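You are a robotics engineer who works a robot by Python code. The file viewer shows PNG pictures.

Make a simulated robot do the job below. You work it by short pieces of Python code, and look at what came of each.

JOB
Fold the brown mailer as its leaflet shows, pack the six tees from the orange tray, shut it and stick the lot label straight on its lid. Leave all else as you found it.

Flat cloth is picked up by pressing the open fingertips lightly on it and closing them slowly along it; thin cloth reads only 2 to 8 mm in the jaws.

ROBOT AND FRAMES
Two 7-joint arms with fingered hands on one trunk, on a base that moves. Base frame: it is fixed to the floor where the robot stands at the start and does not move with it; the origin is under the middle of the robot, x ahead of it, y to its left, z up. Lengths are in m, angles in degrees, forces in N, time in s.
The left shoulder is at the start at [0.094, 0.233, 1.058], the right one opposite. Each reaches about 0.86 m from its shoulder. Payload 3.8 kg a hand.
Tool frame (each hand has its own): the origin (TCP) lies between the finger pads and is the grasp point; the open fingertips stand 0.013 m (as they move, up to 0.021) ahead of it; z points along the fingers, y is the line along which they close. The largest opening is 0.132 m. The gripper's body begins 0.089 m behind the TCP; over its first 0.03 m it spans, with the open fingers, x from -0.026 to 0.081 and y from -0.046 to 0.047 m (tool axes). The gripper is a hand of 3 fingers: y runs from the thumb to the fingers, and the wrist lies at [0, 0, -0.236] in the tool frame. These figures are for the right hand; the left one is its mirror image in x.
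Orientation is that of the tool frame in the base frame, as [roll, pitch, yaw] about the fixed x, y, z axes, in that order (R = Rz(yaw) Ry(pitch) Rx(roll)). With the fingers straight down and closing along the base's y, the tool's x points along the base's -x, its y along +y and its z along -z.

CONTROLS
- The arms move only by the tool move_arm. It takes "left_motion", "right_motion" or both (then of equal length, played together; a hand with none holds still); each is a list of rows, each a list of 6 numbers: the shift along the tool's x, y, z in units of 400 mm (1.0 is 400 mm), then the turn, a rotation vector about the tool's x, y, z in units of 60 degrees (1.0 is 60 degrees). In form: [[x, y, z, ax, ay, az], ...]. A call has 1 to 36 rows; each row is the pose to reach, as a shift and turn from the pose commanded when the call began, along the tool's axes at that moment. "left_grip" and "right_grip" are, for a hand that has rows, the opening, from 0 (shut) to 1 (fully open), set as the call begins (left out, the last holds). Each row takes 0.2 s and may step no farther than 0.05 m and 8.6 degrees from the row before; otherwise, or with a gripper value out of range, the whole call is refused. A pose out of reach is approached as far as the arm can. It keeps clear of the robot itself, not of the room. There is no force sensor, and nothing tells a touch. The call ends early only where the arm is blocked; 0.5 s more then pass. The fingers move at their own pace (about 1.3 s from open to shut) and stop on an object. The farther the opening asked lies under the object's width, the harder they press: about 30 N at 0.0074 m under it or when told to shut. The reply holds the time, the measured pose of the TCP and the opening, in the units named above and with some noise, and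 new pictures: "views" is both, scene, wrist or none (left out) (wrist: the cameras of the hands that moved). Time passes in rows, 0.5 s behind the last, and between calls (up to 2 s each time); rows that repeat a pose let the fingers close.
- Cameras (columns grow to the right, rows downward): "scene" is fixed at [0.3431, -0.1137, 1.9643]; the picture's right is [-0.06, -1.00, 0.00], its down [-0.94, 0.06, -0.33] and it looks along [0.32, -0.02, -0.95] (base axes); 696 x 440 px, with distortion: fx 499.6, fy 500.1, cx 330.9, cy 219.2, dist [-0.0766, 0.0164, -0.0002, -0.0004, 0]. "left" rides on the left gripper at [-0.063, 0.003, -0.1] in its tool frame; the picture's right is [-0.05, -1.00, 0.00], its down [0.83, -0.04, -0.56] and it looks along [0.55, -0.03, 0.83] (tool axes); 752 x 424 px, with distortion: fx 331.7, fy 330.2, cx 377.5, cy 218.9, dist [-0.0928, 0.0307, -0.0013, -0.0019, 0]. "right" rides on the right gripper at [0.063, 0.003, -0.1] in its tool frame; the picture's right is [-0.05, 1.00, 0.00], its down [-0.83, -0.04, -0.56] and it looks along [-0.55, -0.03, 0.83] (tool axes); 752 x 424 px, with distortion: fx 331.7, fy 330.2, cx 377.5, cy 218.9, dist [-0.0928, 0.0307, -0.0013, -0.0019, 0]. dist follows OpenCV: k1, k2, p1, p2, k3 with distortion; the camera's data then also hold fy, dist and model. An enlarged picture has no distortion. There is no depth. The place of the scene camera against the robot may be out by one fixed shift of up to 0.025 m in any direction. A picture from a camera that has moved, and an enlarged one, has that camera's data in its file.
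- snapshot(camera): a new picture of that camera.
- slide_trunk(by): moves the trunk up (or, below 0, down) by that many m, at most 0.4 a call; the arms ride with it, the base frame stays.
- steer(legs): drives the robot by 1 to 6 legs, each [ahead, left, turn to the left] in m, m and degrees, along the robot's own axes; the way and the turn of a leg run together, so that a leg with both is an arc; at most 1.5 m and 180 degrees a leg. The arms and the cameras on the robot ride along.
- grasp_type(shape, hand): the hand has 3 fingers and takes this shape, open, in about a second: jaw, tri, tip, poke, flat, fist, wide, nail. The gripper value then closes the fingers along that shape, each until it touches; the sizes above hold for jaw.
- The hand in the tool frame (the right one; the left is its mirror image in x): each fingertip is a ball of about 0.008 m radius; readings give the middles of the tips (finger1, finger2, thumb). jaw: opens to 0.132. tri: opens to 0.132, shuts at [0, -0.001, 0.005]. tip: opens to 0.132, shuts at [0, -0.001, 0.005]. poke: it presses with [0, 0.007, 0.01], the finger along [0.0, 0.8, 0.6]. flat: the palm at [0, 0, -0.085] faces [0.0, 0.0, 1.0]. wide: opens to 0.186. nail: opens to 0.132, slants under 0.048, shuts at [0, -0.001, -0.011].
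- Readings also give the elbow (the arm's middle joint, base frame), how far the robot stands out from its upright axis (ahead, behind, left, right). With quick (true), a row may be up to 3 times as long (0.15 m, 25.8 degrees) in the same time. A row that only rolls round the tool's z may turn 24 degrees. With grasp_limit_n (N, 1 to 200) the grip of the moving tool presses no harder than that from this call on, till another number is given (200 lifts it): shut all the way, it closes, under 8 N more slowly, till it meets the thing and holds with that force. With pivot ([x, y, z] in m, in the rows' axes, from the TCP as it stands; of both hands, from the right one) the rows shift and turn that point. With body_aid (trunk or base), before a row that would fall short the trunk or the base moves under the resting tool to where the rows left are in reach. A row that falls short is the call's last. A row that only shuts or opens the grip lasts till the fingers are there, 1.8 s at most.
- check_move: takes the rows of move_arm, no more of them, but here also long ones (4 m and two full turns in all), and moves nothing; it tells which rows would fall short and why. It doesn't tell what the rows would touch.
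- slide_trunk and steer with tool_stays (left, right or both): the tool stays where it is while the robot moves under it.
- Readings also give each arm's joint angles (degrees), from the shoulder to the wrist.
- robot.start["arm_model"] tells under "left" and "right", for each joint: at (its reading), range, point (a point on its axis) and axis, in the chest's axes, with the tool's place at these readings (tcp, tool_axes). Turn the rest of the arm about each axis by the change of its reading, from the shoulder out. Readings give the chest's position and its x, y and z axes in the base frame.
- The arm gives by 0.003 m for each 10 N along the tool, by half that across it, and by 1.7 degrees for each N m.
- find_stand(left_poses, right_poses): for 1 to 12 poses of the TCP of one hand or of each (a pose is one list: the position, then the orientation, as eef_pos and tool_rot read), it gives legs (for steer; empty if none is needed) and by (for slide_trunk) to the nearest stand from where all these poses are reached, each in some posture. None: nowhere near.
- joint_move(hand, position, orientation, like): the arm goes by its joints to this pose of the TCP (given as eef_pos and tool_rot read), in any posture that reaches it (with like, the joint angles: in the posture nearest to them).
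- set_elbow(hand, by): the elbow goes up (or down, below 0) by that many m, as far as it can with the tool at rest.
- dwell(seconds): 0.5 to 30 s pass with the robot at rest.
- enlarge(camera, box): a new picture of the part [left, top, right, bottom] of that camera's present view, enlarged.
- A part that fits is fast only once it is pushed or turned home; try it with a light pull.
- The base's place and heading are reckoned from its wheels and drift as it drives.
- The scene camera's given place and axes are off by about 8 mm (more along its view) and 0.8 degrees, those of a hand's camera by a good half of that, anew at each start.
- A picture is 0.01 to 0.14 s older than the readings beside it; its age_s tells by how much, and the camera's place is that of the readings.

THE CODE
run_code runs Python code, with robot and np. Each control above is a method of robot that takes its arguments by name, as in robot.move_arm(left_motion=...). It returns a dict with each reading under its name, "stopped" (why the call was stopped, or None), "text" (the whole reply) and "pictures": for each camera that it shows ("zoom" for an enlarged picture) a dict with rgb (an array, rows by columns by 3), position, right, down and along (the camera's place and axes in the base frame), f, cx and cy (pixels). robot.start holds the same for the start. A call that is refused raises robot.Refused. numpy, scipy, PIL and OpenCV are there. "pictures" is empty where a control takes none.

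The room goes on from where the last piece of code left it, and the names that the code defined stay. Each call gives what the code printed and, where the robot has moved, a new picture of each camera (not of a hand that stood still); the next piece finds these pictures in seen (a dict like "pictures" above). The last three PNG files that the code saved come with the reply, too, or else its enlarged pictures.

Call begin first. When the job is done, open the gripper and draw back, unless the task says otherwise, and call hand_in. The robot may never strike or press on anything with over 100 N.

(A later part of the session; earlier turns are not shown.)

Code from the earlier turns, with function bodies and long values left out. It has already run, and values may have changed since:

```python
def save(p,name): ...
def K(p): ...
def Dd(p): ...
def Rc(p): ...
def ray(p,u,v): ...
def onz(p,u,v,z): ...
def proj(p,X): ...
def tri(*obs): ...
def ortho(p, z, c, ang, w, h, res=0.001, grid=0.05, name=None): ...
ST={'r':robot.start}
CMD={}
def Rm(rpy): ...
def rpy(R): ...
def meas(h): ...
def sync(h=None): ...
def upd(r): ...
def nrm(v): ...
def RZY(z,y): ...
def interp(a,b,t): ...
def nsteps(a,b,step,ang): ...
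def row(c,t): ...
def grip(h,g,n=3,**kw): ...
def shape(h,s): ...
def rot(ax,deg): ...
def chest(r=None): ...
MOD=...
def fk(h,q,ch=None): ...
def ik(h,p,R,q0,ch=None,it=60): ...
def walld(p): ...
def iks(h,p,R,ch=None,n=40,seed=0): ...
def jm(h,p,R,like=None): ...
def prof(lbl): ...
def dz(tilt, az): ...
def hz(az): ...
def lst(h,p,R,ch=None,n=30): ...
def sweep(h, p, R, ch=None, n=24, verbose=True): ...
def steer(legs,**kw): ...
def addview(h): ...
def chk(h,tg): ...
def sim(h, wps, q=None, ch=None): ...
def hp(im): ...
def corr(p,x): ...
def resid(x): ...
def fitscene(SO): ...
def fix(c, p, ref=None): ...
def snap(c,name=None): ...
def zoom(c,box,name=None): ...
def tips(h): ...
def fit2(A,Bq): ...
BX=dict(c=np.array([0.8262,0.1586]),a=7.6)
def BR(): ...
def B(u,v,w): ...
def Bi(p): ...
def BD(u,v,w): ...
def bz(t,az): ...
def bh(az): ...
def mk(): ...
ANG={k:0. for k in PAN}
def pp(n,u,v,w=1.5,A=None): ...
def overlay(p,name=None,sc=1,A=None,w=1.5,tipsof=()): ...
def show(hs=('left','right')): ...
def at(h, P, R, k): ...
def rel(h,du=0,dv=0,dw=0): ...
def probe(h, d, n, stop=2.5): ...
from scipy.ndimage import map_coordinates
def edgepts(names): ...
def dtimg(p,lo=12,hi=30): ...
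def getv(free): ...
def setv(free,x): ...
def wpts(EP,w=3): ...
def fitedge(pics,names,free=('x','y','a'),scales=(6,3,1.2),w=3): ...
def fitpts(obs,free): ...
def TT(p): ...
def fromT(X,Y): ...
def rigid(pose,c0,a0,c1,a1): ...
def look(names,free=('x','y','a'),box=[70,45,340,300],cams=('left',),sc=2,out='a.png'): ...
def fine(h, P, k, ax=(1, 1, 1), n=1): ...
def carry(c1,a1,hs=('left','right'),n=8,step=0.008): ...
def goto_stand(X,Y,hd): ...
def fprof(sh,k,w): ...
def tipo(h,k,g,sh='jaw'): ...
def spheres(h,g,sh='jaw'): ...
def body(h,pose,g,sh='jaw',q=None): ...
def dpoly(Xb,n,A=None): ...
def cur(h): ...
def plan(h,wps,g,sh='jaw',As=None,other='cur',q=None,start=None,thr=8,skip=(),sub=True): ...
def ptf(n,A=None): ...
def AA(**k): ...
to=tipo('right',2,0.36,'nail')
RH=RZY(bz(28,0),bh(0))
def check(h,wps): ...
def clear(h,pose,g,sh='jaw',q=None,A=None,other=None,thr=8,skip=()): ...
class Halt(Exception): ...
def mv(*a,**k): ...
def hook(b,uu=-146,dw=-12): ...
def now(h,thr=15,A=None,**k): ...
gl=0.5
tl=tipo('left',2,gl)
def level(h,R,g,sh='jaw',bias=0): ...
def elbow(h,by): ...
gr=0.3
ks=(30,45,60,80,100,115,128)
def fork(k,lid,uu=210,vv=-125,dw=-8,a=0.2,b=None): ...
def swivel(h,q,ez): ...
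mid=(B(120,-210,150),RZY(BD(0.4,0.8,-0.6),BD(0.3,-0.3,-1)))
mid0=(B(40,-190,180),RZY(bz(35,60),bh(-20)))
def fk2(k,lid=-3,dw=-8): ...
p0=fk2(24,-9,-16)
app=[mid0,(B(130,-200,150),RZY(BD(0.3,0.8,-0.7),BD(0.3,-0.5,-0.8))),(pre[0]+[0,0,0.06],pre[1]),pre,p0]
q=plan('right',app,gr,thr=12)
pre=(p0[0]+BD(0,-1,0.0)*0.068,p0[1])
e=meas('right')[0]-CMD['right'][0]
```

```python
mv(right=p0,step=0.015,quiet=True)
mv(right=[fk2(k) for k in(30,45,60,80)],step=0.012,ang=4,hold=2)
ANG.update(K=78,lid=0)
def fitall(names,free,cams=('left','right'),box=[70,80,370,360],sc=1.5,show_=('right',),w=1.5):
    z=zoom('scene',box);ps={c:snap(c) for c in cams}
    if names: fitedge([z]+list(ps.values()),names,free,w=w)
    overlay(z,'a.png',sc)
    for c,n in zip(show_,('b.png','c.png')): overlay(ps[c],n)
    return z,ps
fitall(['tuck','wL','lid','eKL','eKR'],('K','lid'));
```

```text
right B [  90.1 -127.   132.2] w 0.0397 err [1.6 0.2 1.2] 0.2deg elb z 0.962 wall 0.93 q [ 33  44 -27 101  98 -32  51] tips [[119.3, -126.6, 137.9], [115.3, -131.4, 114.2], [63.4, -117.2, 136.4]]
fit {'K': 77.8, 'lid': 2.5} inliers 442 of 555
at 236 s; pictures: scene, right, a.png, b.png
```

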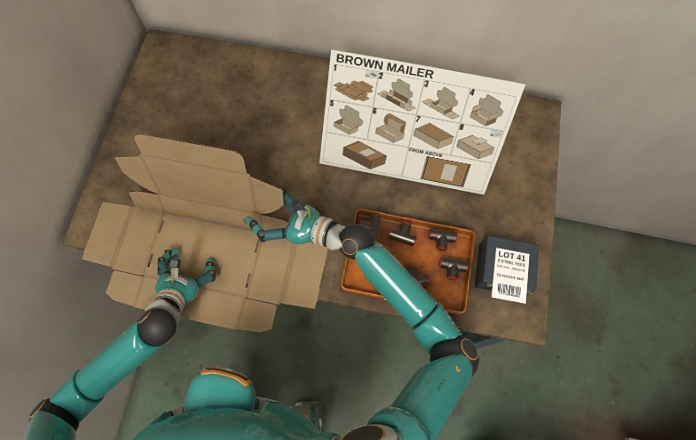

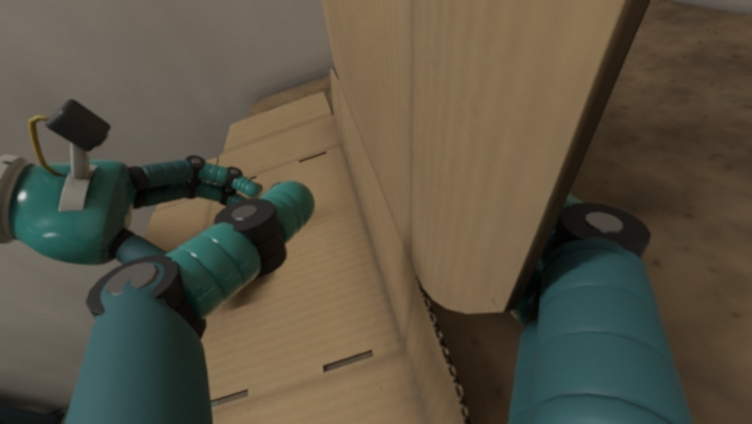

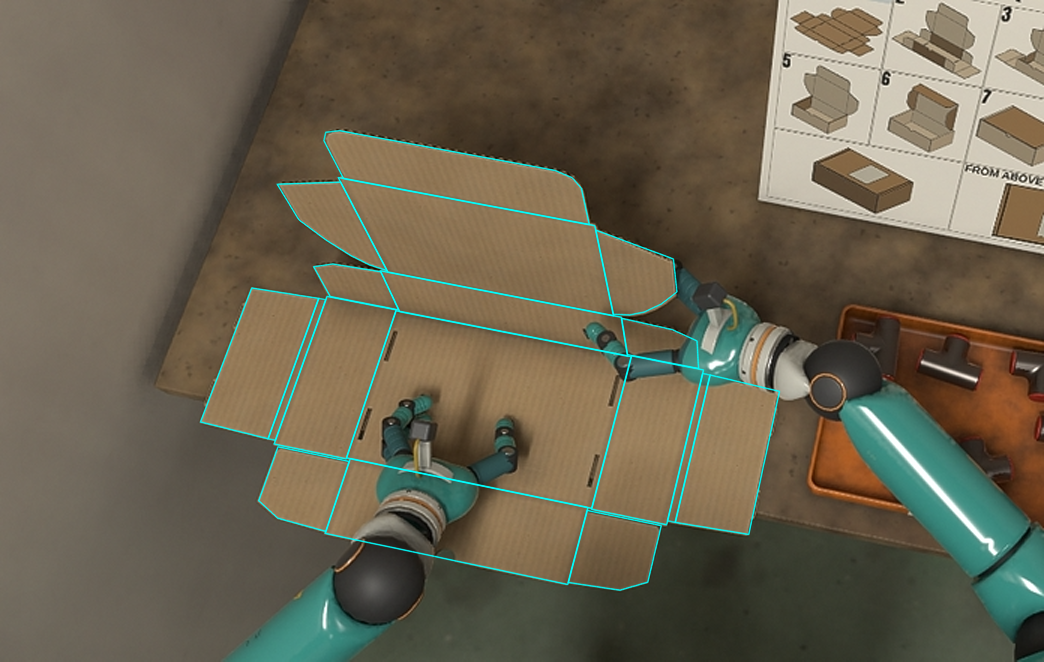

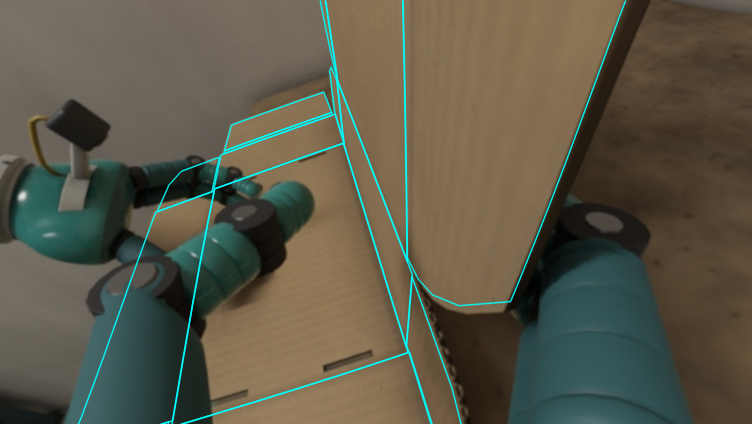

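```python
mv(right=[fk2(k,0) for k in(90,100,108,115)],step=0.012,ang=4,hold=4)
ANG.update(K=112,lid=5);z=zoom('scene',[70,80,370,360]);p=snap('right');fitedge([z,p],['tuck','wL','lid','eKL','eKR'],('K','lid'),w=1.5);overlay(z,'c.png')
mv(right=[fk2(k,0) for k in(108,100,90,80)],step=0.012,ang=4,hold=3)
ANG.update(K=88,lid=3);fitall(['tuck','wL','lid','eKL','eKR'],('K','lid'));
```

```text
right B [  11.  -127.   110.8] w 0.0394 err [0.2 0.6 1. ] 0.4deg elb z 0.939 wall 0.96 q [ 22  45 -31 119  57 -24  48] tips [[32.4, -122.8, 132.8], [41.9, -131.5, 112.5], [-12.7, -119.2, 96.5]]
fit {'K': 113.1, 'lid': 9.6} inliers 258 of 518
right B [  86.5 -125.3  130.4] w 0.0391 err [ 0.8  1.9 -0.1] 0.4deg elb z 0.966 wall 0.94 q [ 33  46 -30 102 100 -28  48] tips [[116.7, -124.8, 137.1], [112.1, -127.9, 113.5], [59.6, -115.6, 133.1]]
fit {'K': 89.9, 'lid': -1.6} inliers 201 of 497
at 242 s; pictures: scene, right, c.png, a.png, b.png
```

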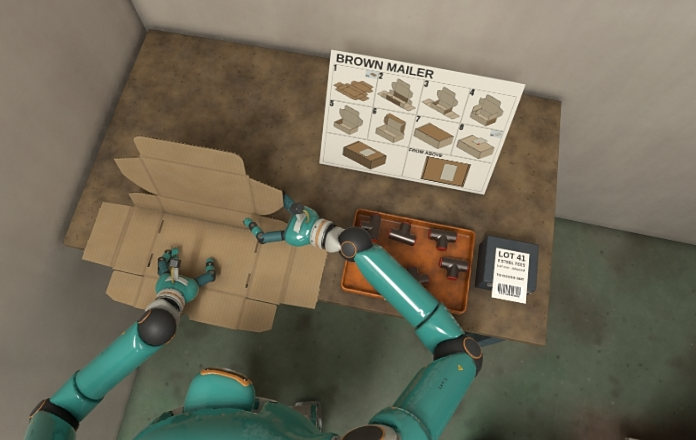

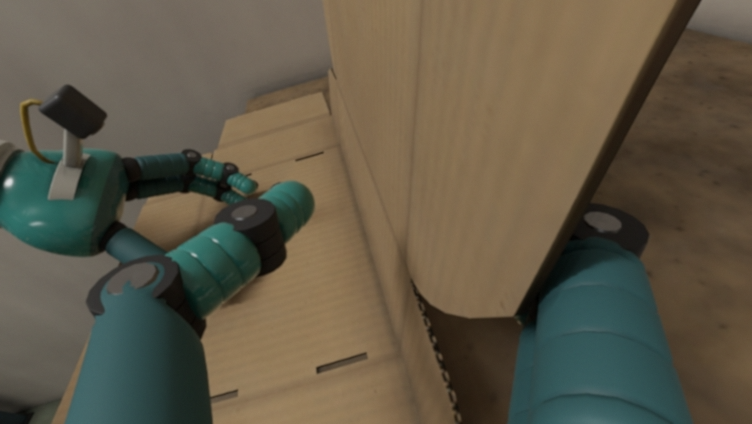

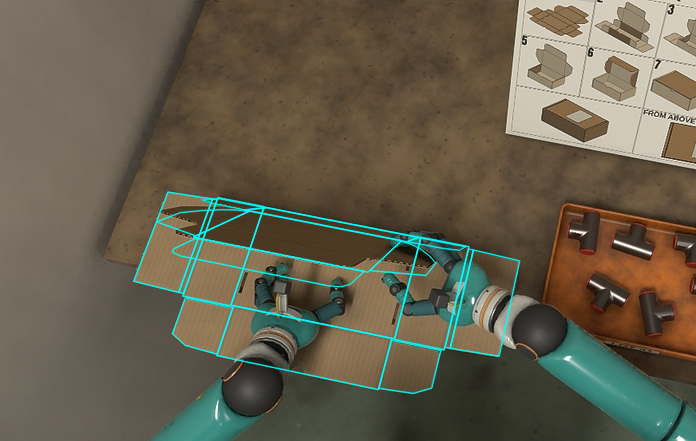

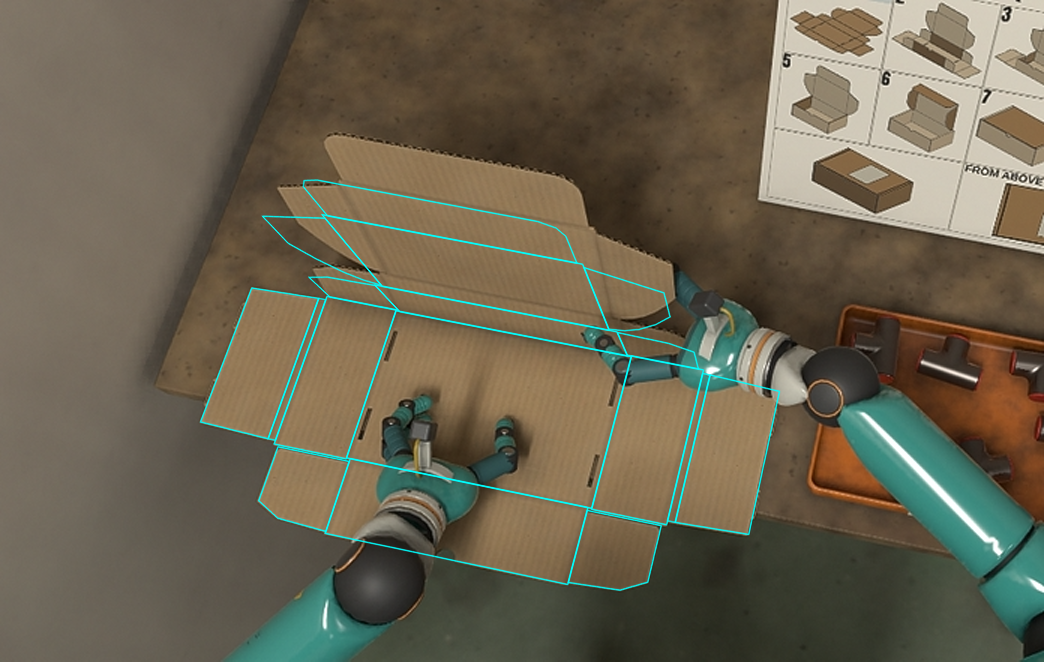

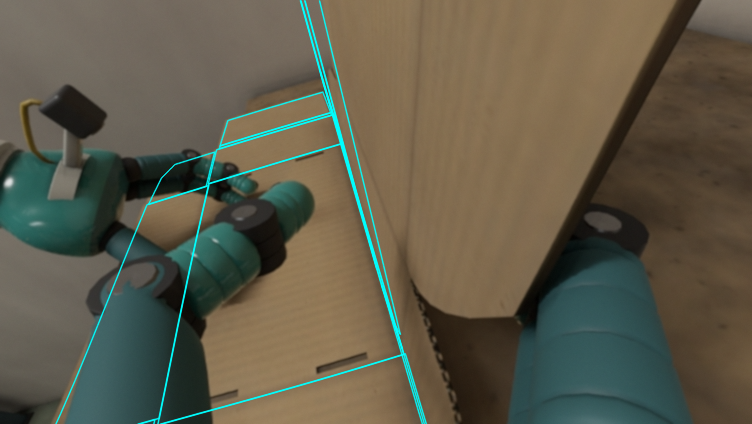

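```python
import itertools
def gridfit(pics,names,grid,w=1.5,s=2.0,refine=True):
    EP=edgepts(names);D=[dtimg(p) for p in pics];free=tuple(grid);best=None
    for x in itertools.product(*grid.values()):
        setv(free,x);X=wpts(EP,w);c=0
        for p,d in zip(pics,D):
            Y=(X-p['position'])@Rc(p);q=proj(p,X);e=map_coordinates(d,[q[:,1],q[:,0]],order=1,cval=20,mode='constant');e[(Y[:,2]<0.02)|(np.hypot(Y[:,0],Y[:,1])>1.5*Y[:,2])]=20;c+=np.exp(-(e/s)**2).sum()
        if best is None or c>best[0]: best=(c,x)
    setv(free,best[1])
    if refine: fitedge(pics,names,free,scales=(2,1.2),w=w)
LID=['tuck','wL','wR','eKL','eKR']
for k in(80,72,64,56):
    if k<80: mv(right=fk2(k,0),step=0.008,ang=3,hold=3,quiet=True)
    z=zoom('scene',[70,80,370,360]);print(k,end=' ');gridfit([z],LID,dict(K=np.arange(50,90,2.),lid=np.arange(-10,12,2.)))
    if ANG['K']+0.4*ANG['lid']>k+5: break
overlay(z,'a.png',1.5);
```

```text
80 fit {'K': 80.9, 'lid': -0.6} inliers 251 of 302
72 fit {'K': 73.7, 'lid': -1.6} inliers 255 of 304
64 fit {'K': 73.9, 'lid': -1.9} inliers 253 of 304
at 245 s; pictures: scene, right, a.png
```

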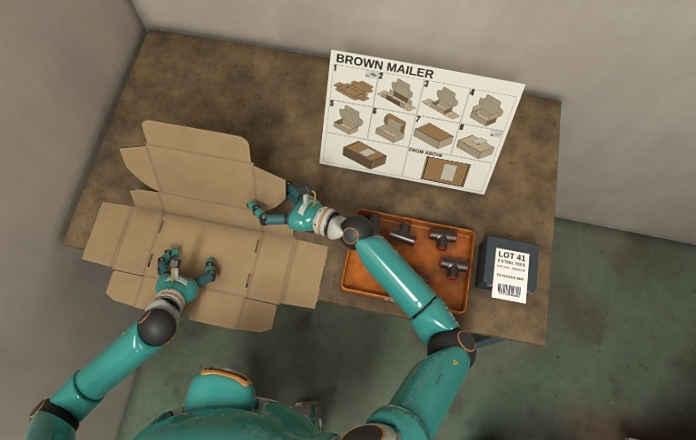

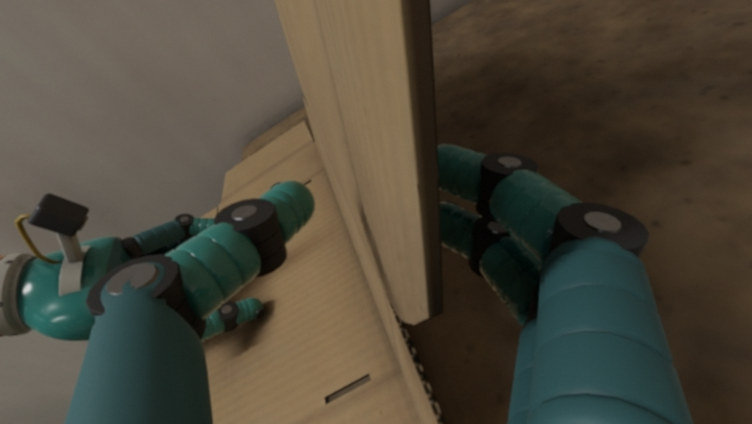

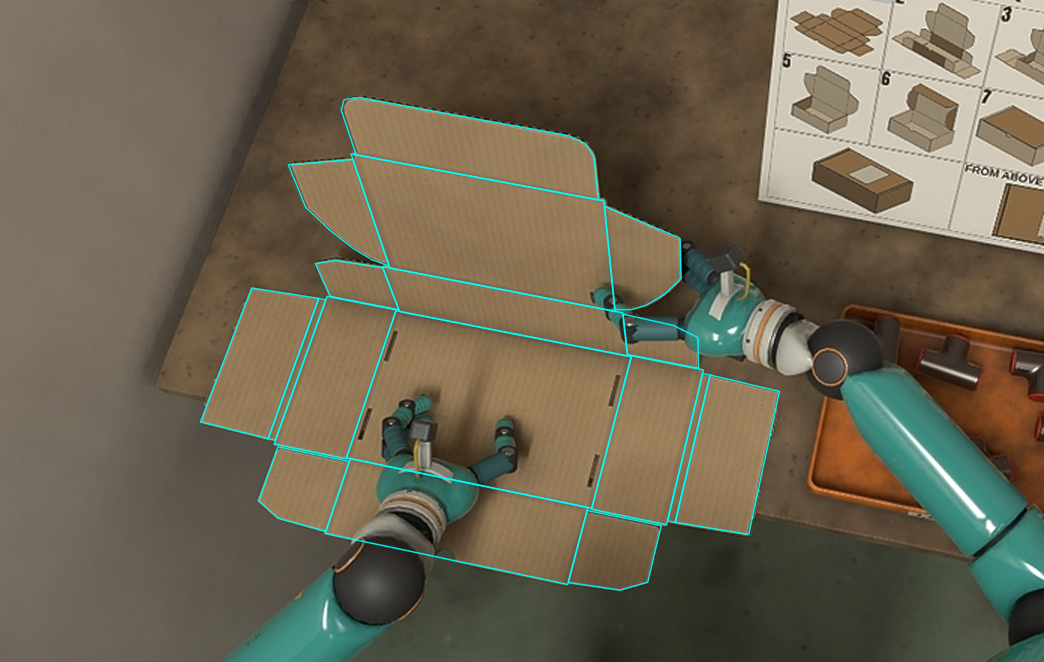

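```python
RL3=level('left',RZY(bz(66,5),bh(90)),gl)
wl=[rel('left',0,0,14),at('left',B(-22,-25,22),RL3,tl),at('left',B(-22,-25,12),RL3,tl)]
q=plan('left',wl,gl,thr=10)
for k in(128,134,138): print(k,clear('left',wl[-1],gl,q=q,A=AA(K=k,lid=3),thr=20,skip=('base','F')))
plan('right',[fk2(k,0) for k in(80,100,115,125,135,140)],gr,As=[dict(K=k,lid=0) for k in(80,100,115,125,135,140)],other=body('left',wl[-1],gl,q=q),thr=10,skip=('lid','wR'));
```

```text
0 ok [ 28  29 -41 123  -1 -80 129] ez 0.90 wall 0.18 {}
1 ok [ 17  30 -44 122 -25 -59 138] ez 0.89 wall 0.18 {}
2 ok [ 17  30 -45 120 -26 -57 139] ez 0.88 wall 0.19 {'base:f2tip': 1, 'base:thtip': 1, 'base:th': 2, 'base:f2': 3, 'table:f2tip': 4, 'table:thtip': 4, 'table:th': 5, 'table:f2': 6}
128 {'table:f2tip': 4, 'table:thtip': 4, 'table:th': 5, 'table:f2': 6}
134 {'lid:cam': 19, 'table:f2tip': 4, 'table:thtip': 4, 'table:th': 5, 'table:f2': 6}
138 {'lid:cam': 4, 'tuck:cam': 15, 'table:f2tip': 4, 'table:thtip': 4, 'table:th': 5, 'table:f2': 6}
0 ok [ 33  46 -30 102  99 -28  48] ez 0.97 wall 0.94 {}
1 ok [ 30  50 -34 113  81 -23  47] ez 0.98 wall 0.96 {}
2 ok [ 23  46 -33 120  54 -23  52] ez 0.95 wall 0.97 {}
3 ok [ 18  44 -35 120  45 -18  46] ez 0.93 wall 0.97 {}
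4 ok [ 14  42 -37 119  37 -11  39] ez 0.92 wall 0.97 {}
5 ok [ 13  41 -38 117  34  -7  35] ez 0.92 wall 0.97 {}
at 245 s; pictures: none, as the robot has not moved
```

```python
mv(left=wl[:2],step=0.015,quiet=True);fine('left',(-22,-25,17),2);probe('left',(0,0,-2),6,stop=3.5)
def overbendK(km,back=78):
    mv(right=[fk2(k,0) for k in np.linspace(80,km,6)],step=0.012,ang=4,hold=5)
    z=zoom('scene',[70,80,370,360]);p=snap('right');gridfit([z,p],LID,dict(K=np.arange(km-14,km+4,2.),lid=np.arange(-4,16,2.)));overlay(z,'c.png')
    mv(right=[fk2(k,0) for k in np.linspace(km,back,6)],step=0.010,ang=3,hold=3,quiet=True)
    z=zoom('scene',[70,80,370,360]);gridfit([z],LID,dict(K=np.arange(70,100,2.),lid=np.arange(-10,12,2.)));overlay(z,'a.png',1.5)
overbendK(133)
```

```text
probe -0.2 [np.float64(-0.5), np.float64(0.4), np.float64(2.0), np.float64(3.5), np.float64(5.4)]
left B [-29.1  15.   19.7] w 0.0648 err [-1.4 -0.2  5.4] 1.0deg elb z 0.886 wall 0.18 q [ 16  30 -45 120 -27 -56 140] tips [[-22.5, 54.6, 34.0], [-31.5, 57.5, 11.5], [-23.2, -25.7, 12.2]]
right B [ -18.3 -126.5   82.7] w 0.0394 err [0.8 1.  0.2] 0.4deg elb z 0.922 wall 0.97 q [ 15  42 -36 119  41 -12  38] tips [[-5.9, -121.6, 109.8], [10.5, -130.4, 94.6], [-36.5, -118.8, 61.8]]
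fit {'K': 133.0, 'lid': 2.4} inliers 287 of 416
fit {'K': 94.2, 'lid': -0.5} inliers 234 of 304
at 260 s; pictures: scene, right, left, c.png, a.png
```

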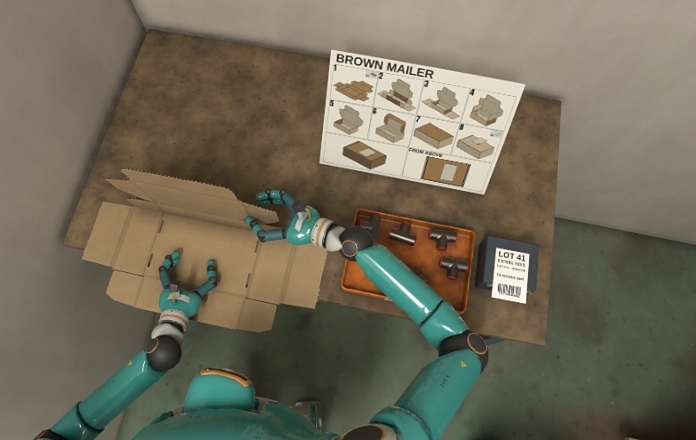

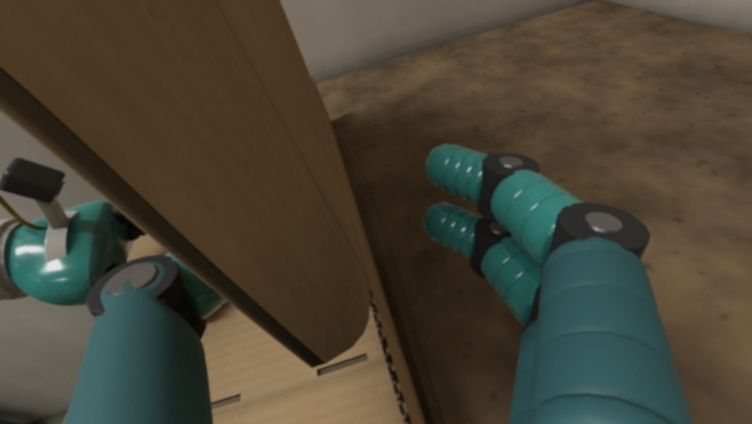

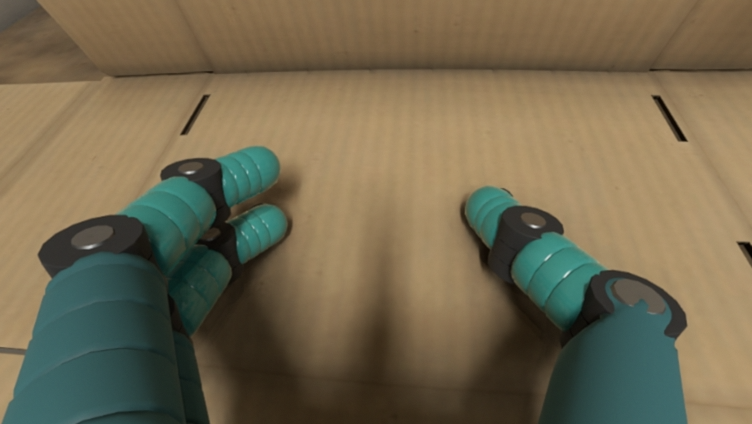

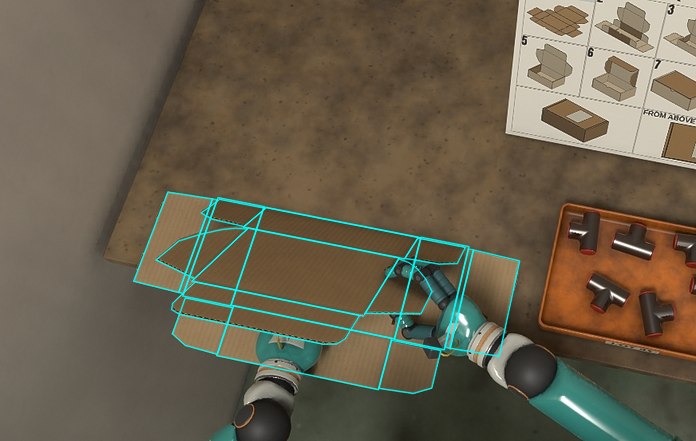

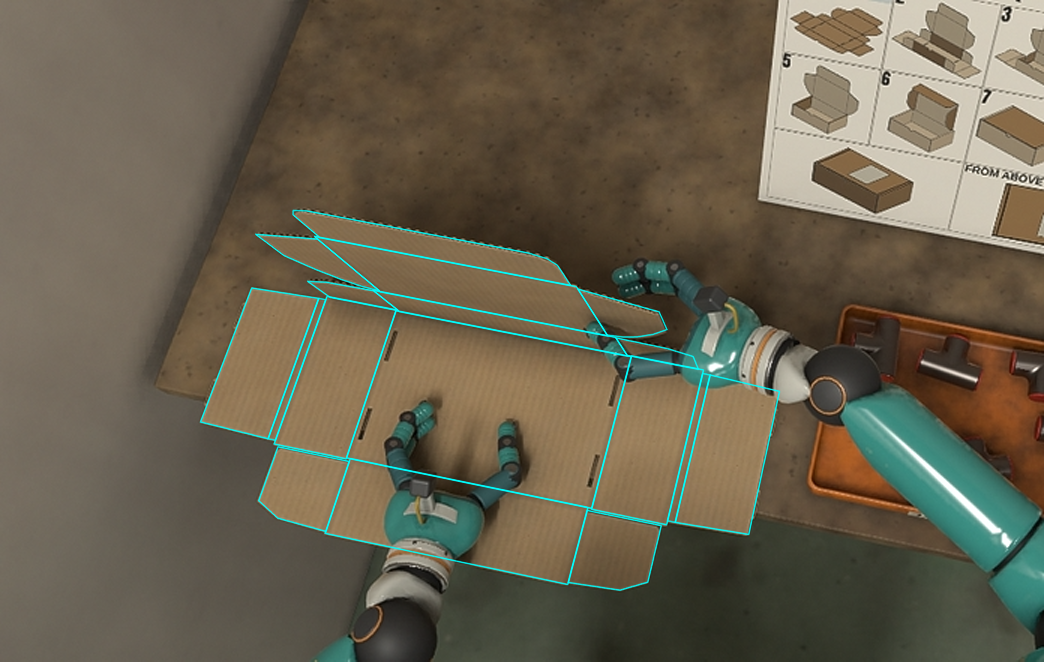

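```python
def mK(lo=74,hi=104):
    z=zoom('scene',[70,80,370,360]);gridfit([z],LID,dict(K=np.arange(lo,hi,2.),lid=np.arange(-8,8,2.)));return z
mv(right=[fk2(k,0) for k in(74,70,67)],step=0.006,ang=3,hold=3,quiet=True);mK()
mv(right=[fk2(k,0) for k in(72,78)],step=0.006,ang=3,hold=3,quiet=True);z=mK();overlay(z,'a.png',1.5);
```

```text
fit {'K': 83.9, 'lid': -1.6} inliers 223 of 304
fit {'K': 83.7, 'lid': -1.4} inliers 245 of 303
at 264 s; pictures: scene, a.png
```

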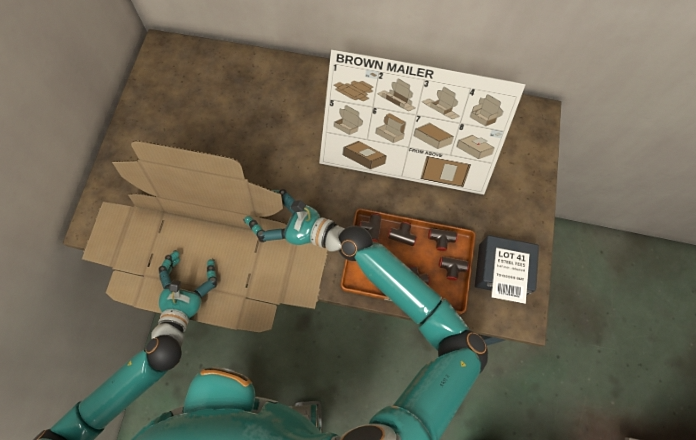

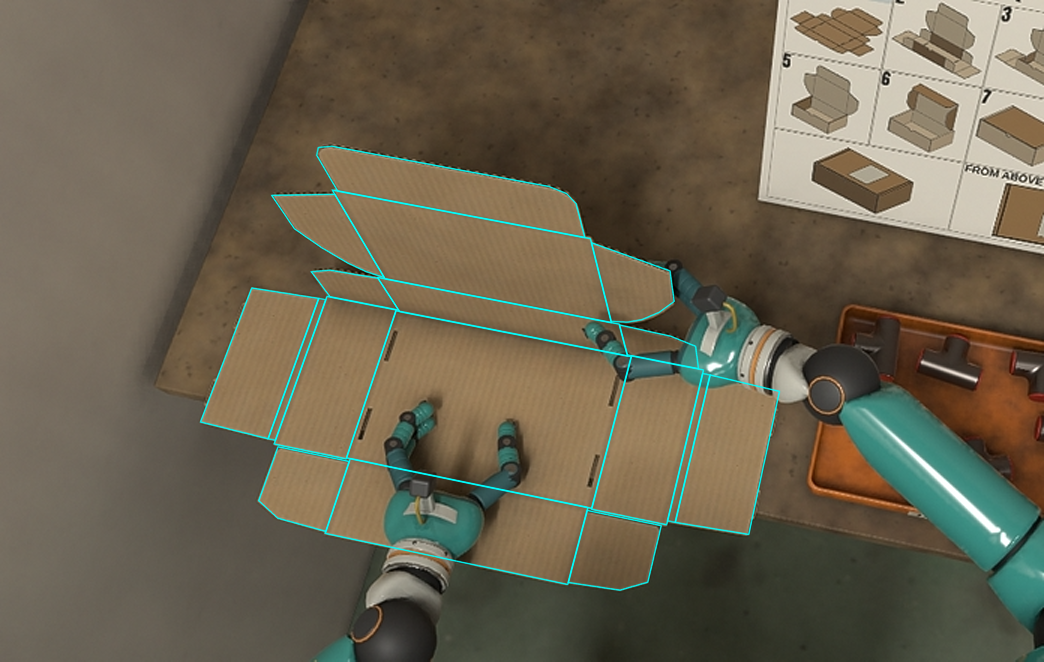

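```python
mv(right=[fk2(k,0) for k in(84,87.5)],step=0.006,ang=3,hold=3,quiet=True)
mv(right=[fk2(80,0)],step=0.006,ang=3,quiet=True)
mv(right=rel('right',0,-85,15),step=0.02);mK()
RL4=level('left',RZY(bz(20,0),bh(90)),gl)
wl=[rel('left',0,0,20),at('left',B(10,25,40),level('left',RZY(bz(30,0),bh(90)),gl),tl),at('left',B(28,28,25),RL4,tl),at('left',B(28,28,13),RL4,tl)]
qL=plan('left',wl,gl,thr=12);OL=body('left',wl[-1],gl,q=qL);print(clear('left',wl[-1],gl,q=qL,A=AA(F=135),thr=20,skip=('base',)))
vh=-100
def hookF(f,uu=-146,dw=-9):
    return at('right',B(*pp('F',uu,vh,dw,AA(F=f))),RZY(bz(float(np.interp(f,[0,40,135],[28,14,2])),0),bh(0)),to)
wr=[(B(-20,-210,170),RZY(bz(40,70),bh(-10))),(B(-110,-130,100),RZY(bz(12,20),bh(0))),at('right',B(-184,vh,25),RZY(bz(22,0),bh(0)),to),at('right',B(-184,vh,-15),RH,to),hookF(0,dw=-15)]
fs=(15,30,50,70,90,110,125,135)
plan('right',wr+[hookF(f) for f in fs],0.36,'nail',[{}]*5+[dict(F=f) for f in fs],other=OL,thr=12);
```

```text
right B [  85.  -213.   145.1] w 0.04 err [-0.7 -0.8 -0.4] 0.4deg elb z 0.993 wall 1.00 q [ 24  56 -20 106 116 -33  36] tips [[114.7, -212.2, 152.5], [111.9, -216.7, 129.3], [58.2, -203.1, 147.8]]
fit {'K': 88.6, 'lid': -1.5} inliers 272 of 304
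0 ok [ 18  30 -44 123 -25 -60 137] ez 0.88 wall 0.18 {'base:f2tip': 6, 'base:thtip': 6, 'base:th': 7, 'base:f2': 8, 'table:f2tip': 9, 'table:thtip': 9, 'table:th': 10, 'table:f2': 11}
1 ok [ 43  33 -32 111  28 -92 121] ez 0.95 wall 0.15 {}
2 ok [ 49  29 -32  98  35 -96 118] ez 0.96 wall 0.16 {}
3 ok [ 48  29 -33  97  34 -94 118] ez 0.96 wall 0.16 {'base:f2tip': 2, 'base:thtip': 2, 'base:f2': 6, 'base:th': 7, 'base:f1tip': 10, 'table:f2tip': 5, 'table:thtip': 5, 'table:f2': 9, 'table:th': 10}
{'F:f2': 14, 'lid:cam': 14, 'eFL:f2': 18, 'oL:f2tip': 12, 'oL:f2': 13, 'oL:f1tip': 18, 'oL:f1': 19, 'table:f2tip': 5, 'table:thtip': 5, 'table:f2': 9, 'table:th': 10, 'table:f1tip': 13, 'table:f1': 17}
0 ok [ 54  74 -43 138  67 -58 108] ez 1.13 wall 1.00 {}
1 ok [  79   33  -68  125   65 -100  122] ez 1.10 wall 0.76 {}
2 ok [  79   17  -84  117   50 -105  132] ez 1.06 wall 0.68 {}
3 ok [  77   13  -91  114   41 -105  135] ez 1.04 wall 0.67 {'F:f1tip': 3, 'F:f2tip': 3, 'F:f1': 8, 'F:f2': 8, 'eFR:f2tip': 10}
4 ok [  78   18  -90  112   42 -100  131] ez 1.05 wall 0.69 {'F:f1tip': 3, 'F:f2tip': 3, 'F:f1': 8, 'F:f2': 8, 'F:thtip': 7, 'eFR:f2tip': 10, 'F:th': 8, 'base:f1tip': 5, 'base:f2tip': 5, 'base:f1': 8, 'base:f2': 8}
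5 ok [ 79  20 -85 113  48 -99 128] ez 1.06 wall 0.70 {'F:thtip': 1, 'F:th': 3, 'F:f2tip': 11, 'F:f1tip': 11}
6 ok [ 79  23 -81 113  54 -97 124] ez 1.07 wall 0.71 {'F:thtip': 1, 'F:th': 4}
7 ok [ 80  26 -77 112  60 -95 119] ez 1.08 wall 0.72 {'F:thtip': 1, 'F:th': 5}
8 ok [ 81  28 -74 109  64 -94 114] ez 1.09 wall 0.73 {'F:thtip': 1, 'F:th': 6}
9 ok [ 81  30 -72 106  68 -93 109] ez 1.10 wall 0.74 {'F:thtip': 1, 'F:th': 7}
10 ok [ 81  31 -71 101  70 -91 103] ez 1.10 wall 0.75 {'F:thtip': 1, 'F:th': 8}
11 ok [ 80  31 -71  96  72 -90  98] ez 1.10 wall 0.75 {'F:thtip': 1, 'F:th': 7}
12 ok [ 80  31 -70  93  73 -89  95] ez 1.10 wall 0.75 {'F:thtip': 1, 'F:th': 7}
at 268 s; pictures: scene, right, 340_zoom.png
```

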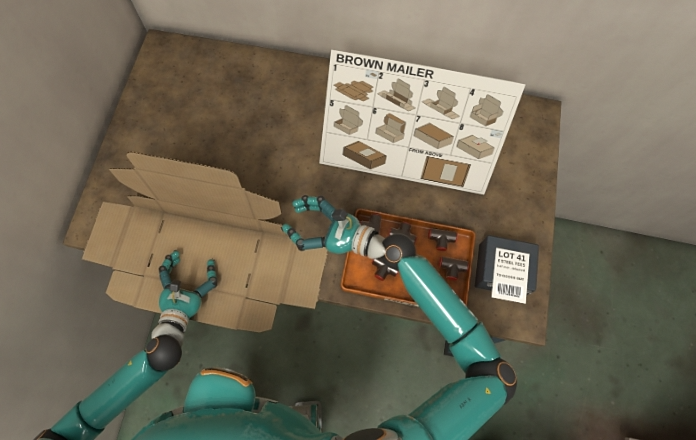

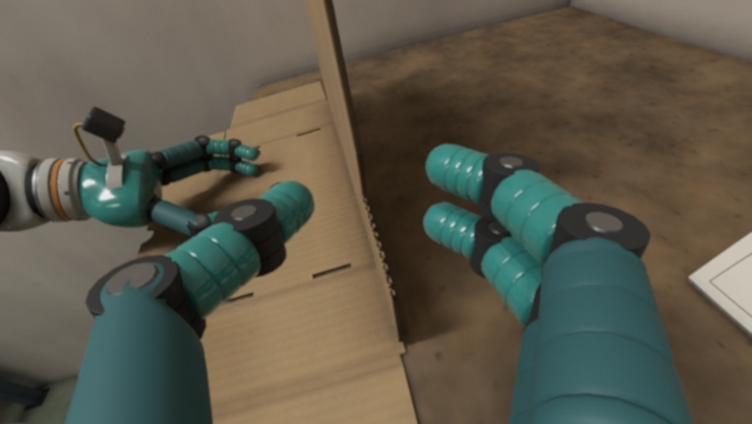

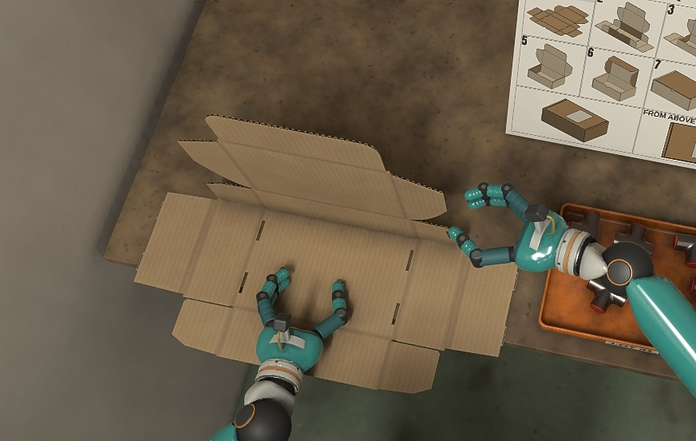

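```python
def press(h,P,k,stop=3.5):
    fine(h,(P[0],P[1],18),k);probe(h,(0,0,-2),8,stop=stop)
mv(left=wl[:3],step=0.02,quiet=True);press('left',(28,28),2,stop=4)
mv(right=wr[0]);shape('right','nail');grip('right',0.36)
mv(right=wr[1:3],hold=1);fine('right',(-184,vh,-15),2);off=CMD['right'][0]-at('right',B(-184,vh,-15),CMD['right'][1],to)[0];print(off,now('right',12))
```

```text
probe -0.2 [np.float64(0.9), np.float64(-0.1), np.float64(1.6), np.float64(3.7), np.float64(6.9)]
left B [27.3 67.8 20.7] w 0.065 err [-1.4 -0.4  6.9] 0.5deg elb z 0.958 wall 0.17 q [ 48  28 -32  97  34 -94 117] tips [[40.6, 108.2, 22.3], [18.1, 109.5, 13.2], [28.9, 27.7, 15.6]]
right B [ -19.3 -209.6  170.6] w 0.04 err [0.7 0.4 0.6] 0.4deg elb z 1.120 wall 1.00 q [ 52  73 -41 138  67 -59 107] tips [[10.1, -204.1, 177.2], [8.1, -222.3, 161.9], [-46.0, -200.4, 165.2]]
right B [-149.9  -98.7   27.2] w 0.0486 err [-0.7  1.3  1.1] 0.4deg elb z 1.085 wall 0.68 q [  83   17  -87  117   52 -101  136] tips [[-125.8, -86.4, 49.1], [-124.9, -110.7, 49.5], [-185.3, -98.1, 26.0]]
[ 0.0007 -0.0022 -0.001 ] {'F:f2tip': -2, 'F:f1tip': -2, 'F:f2': 2, 'F:f1': 2, 'eFR:f2tip': 6, 'eFR:f2': 8}
at 282 s; pictures: scene, right, left
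```

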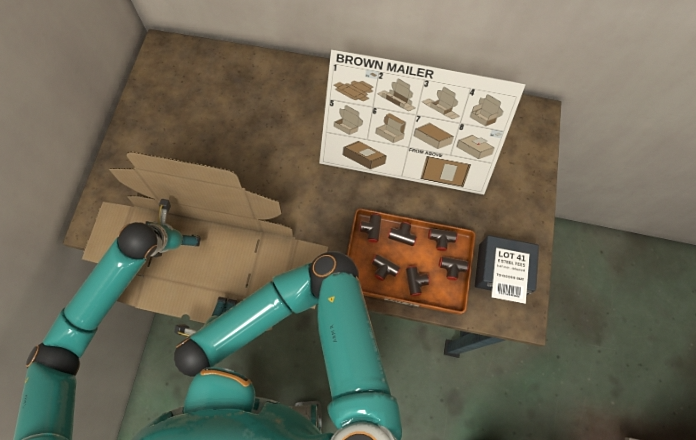

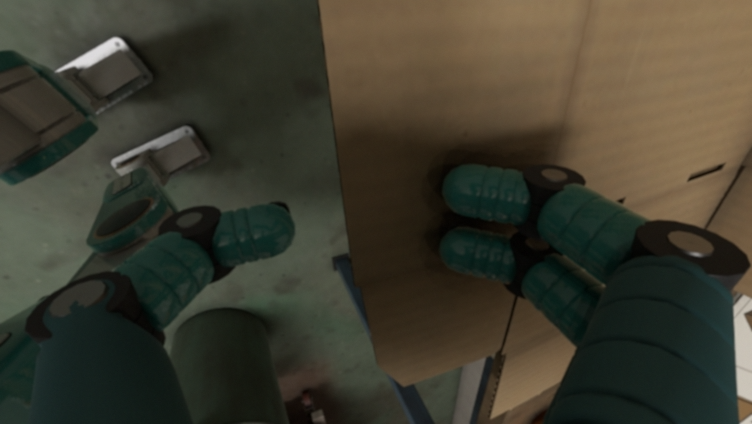

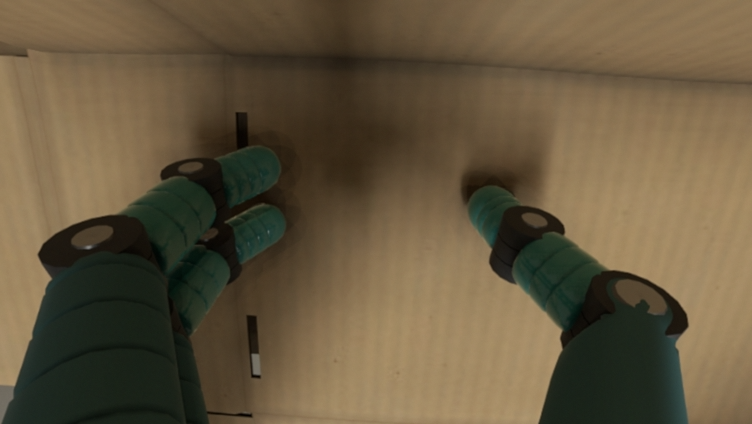

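```python
mv(right=[wr[3],hookF(0,dw=-16)],step=0.012,quiet=True)
mv(right=[hookF(f) for f in(8,15,30,45,60,75,90)],step=0.010,ang=4,hold=1)
FW=['F','eFL','eFR']
def mF(lo,hi,out='a.png'):
    z=zoom('scene',[70,80,370,360]);p=snap('right');gridfit([z,p],FW,dict(F=np.arange(lo,hi,2.)));overlay(z,out,1.5);return z,p
z,p=mF(76,100,'c.png');overlay(p,'b.png');print(Bi(tips('left')))
```

```text
right B [-58.2 -99.7  58. ] w 0.0493 err [0.2 0.3 0. ] 0.4deg elb z 1.122 wall 0.74 q [ 85  31 -77 106  71 -88 110] tips [[-27.6, -87.3, 71.9], [-28.3, -111.6, 73.2], [-92.7, -99.8, 62.7]]
fit {'F': 86.4} inliers 84 of 227
[[ 42.  107.2  22.4]
 [ 19.1 107.8  13.7]
 [ 30.1  24.8  14.1]]
at 287 s; pictures: scene, right, c.png, b.png
```

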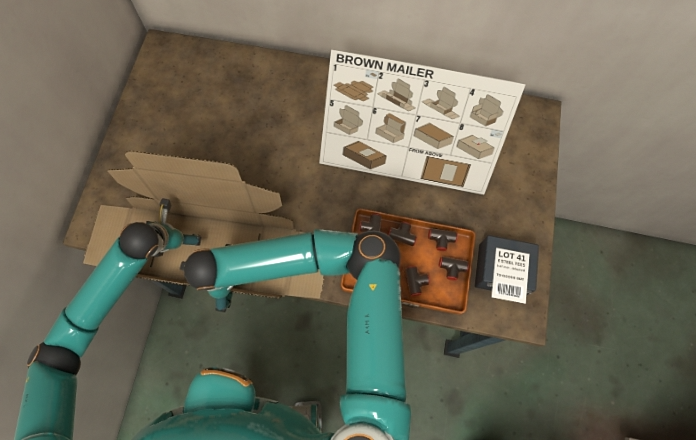

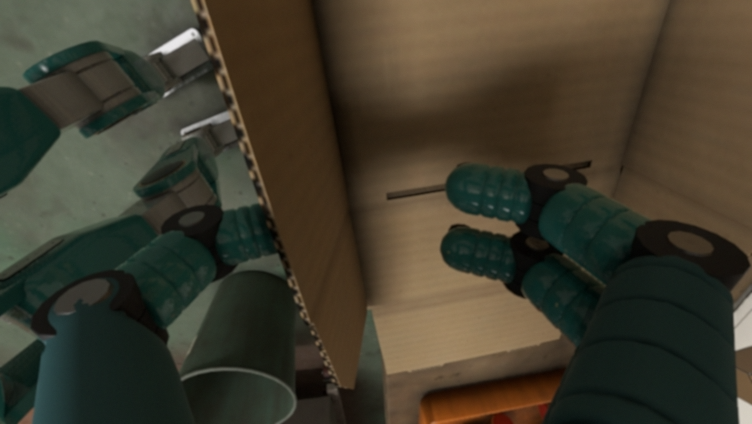

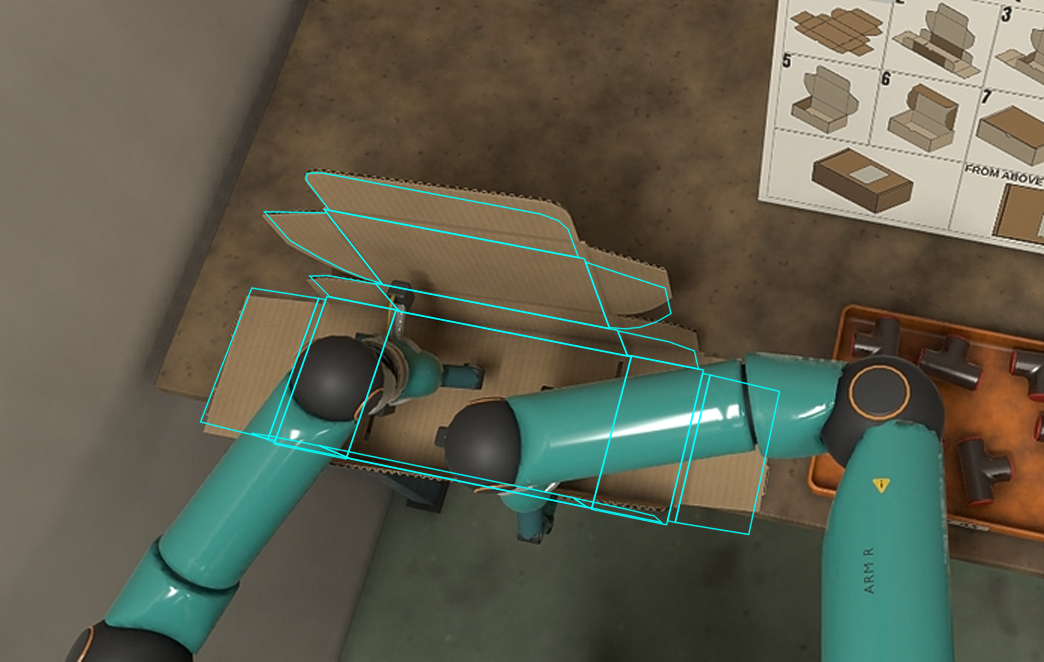

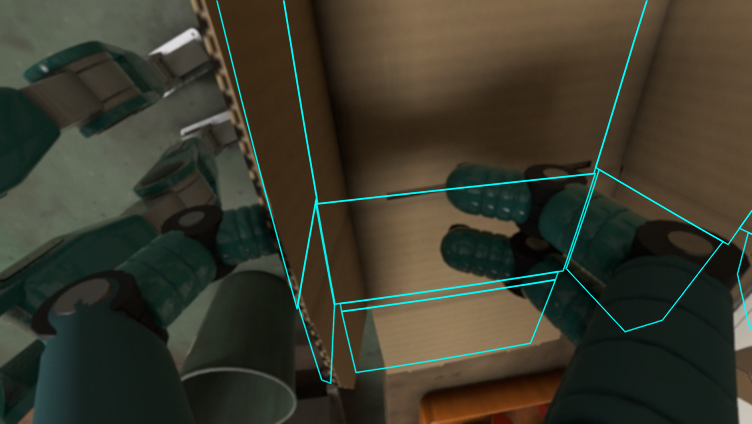

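```python
z=zoom('scene',[70,80,370,360]);p=snap('right');Lp=snap('left')
BASE=['slots','iL','iR','oL','oR']
gridfit([z,p,Lp],BASE+LID,dict(x=np.arange(672,690,3.),y=np.arange(152,168,3.),a=np.arange(-15,-8,1.)),w=2.5)
gridfit([z,p],FW,dict(F=np.arange(60,100,2.)));gridfit([z],LID,dict(K=np.arange(80,96,2.),lid=np.arange(-4,4,2.)))
overlay(z,'a.png',1.5);overlay(p,'b.png');show();print(TT(BX['c']))
```

```text
fit {'x': 678.8, 'y': 153.9, 'a': -11.8} inliers 518 of 869
fit {'F': 76.5} inliers 140 of 260
fit {'K': 88.3, 'lid': -1.1} inliers 288 of 304
left B [26.  68.8 20.5] w 0.0661 err [ 0.2 -1.5  6.7] 0.8deg elb z 0.958 wall 0.17 q [ 48  28 -32  97  33 -94 117] tips [[41.6, 108.4, 22.4], [18.7, 110.5, 13.7], [24.4, 26.9, 14.1]]
right B [-71.5 -91.7  58. ] w 0.0493 err [0.2 0.3 0. ] 0.4deg elb z 1.122 wall 0.74 q [ 85  31 -77 106  71 -88 110] tips [[-40.2, -81.3, 71.9], [-42.5, -105.5, 73.2], [-106.0, -89.7, 62.7]]
[ 0.056 -0.354]
at 287 s; pictures: a.png, b.png
```

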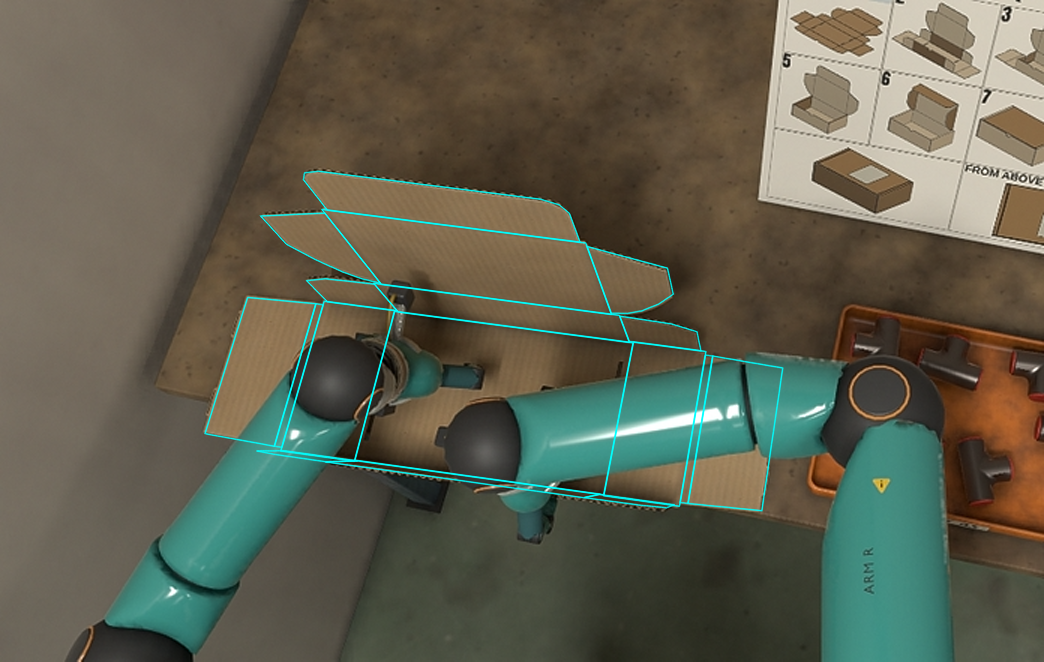

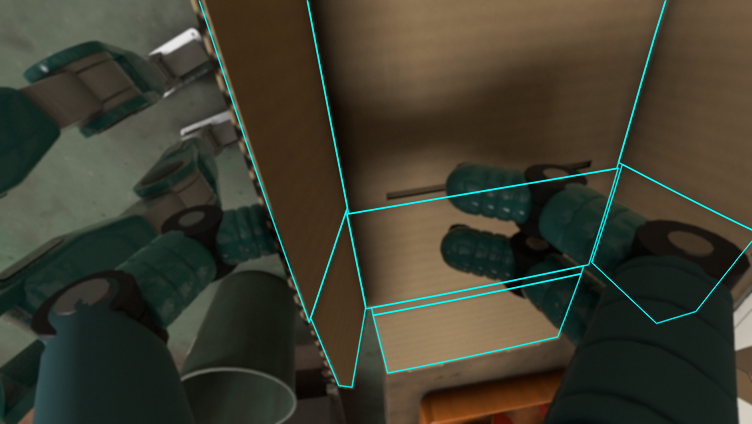

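```python
vh=-92
mv(right=[hookF(f) for f in(70,55,40,30)],step=0.010,ang=4,hold=1)
z,p=mF(24,70);
gl=1.0;tl=tipo('left',2,gl);RL4=level('left',RZY(bz(18,0),bh(90)),gl)
pl=at('left',B(28,-45,11),RL4,tl);qL=ik('left',*pl,ST['r']['left_joint angles'])[0];OL=body('left',pl,gl,q=qL);print(clear('left',pl,gl,q=qL,A=AA(F=132),thr=20,skip=('base',)))
def hookF(f,uu=-148,dw=-9,vv=-112,lean=14):
    t=np.radians(float(np.interp(f,[0,40,135],[28,14,2])))
    return at('right',B(*pp('F',uu,vv,dw,AA(F=f))),RZY(BD(np.tan(t),np.tan(np.radians(lean)),-1),bh(0)),to)
fs=(30,50,70,90,110,125,135)
plan('right',[hookF(f) for f in fs],0.36,'nail',[dict(F=max(f,ANG['F'])) for f in fs],other=OL,thr=12);
```

```text
right B [-107.3  -90.8   23.1] w 0.0489 err [0.5 1.2 0.3] 0.4deg elb z 1.099 wall 0.72 q [ 83  26 -85 113  56 -90 121] tips [[-79.5, -78.6, 42.1], [-80.5, -102.9, 43.2], [-142.5, -90.2, 24.3]]
fit {'F': 45.8} inliers 104 of 185
{'F:f2': 17, 'lid:cam': 11, 'oL:f2tip': 18, 'table:f2tip': 3, 'table:thtip': 3, 'table:f2': 8, 'table:th': 9, 'table:f1tip': 10, 'table:f1': 15}
0 ok [ 77  38 -85 125  44 -80 125] ez 1.09 wall 0.79 {}
1 ok [ 79  41 -81 123  53 -76 119] ez 1.11 wall 0.80 {'F:thtip': 1, 'F:th': 6, 'eFR:thtip': 8, 'eFR:th': 11}
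2 ok [ 80  43 -79 120  60 -74 113] ez 1.12 wall 0.81 {'F:thtip': 1, 'F:th': 6, 'eFR:thtip': 8, 'eFR:th': 11}
3 ok [ 81  44 -78 116  66 -71 106] ez 1.13 wall 0.82 {'F:thtip': 1, 'F:th': 7, 'eFR:thtip': 8}
4 ok [ 81  45 -77 110  71 -69  99] ez 1.13 wall 0.82 {'F:thtip': 1, 'F:th': 8, 'eFR:thtip': 8}
5 ok [ 81  44 -77 105  74 -68  93] ez 1.13 wall 0.82 {'F:thtip': 1, 'F:th': 7, 'eFR:thtip': 8, 'eFR:th': 12}
6 ok [ 80  44 -76 101  76 -67  90] ez 1.12 wall 0.82 {'F:thtip': 1, 'F:th': 7, 'eFR:thtip': 8, 'eFR:th': 12}
at 289 s; pictures: scene, right, a.png
```

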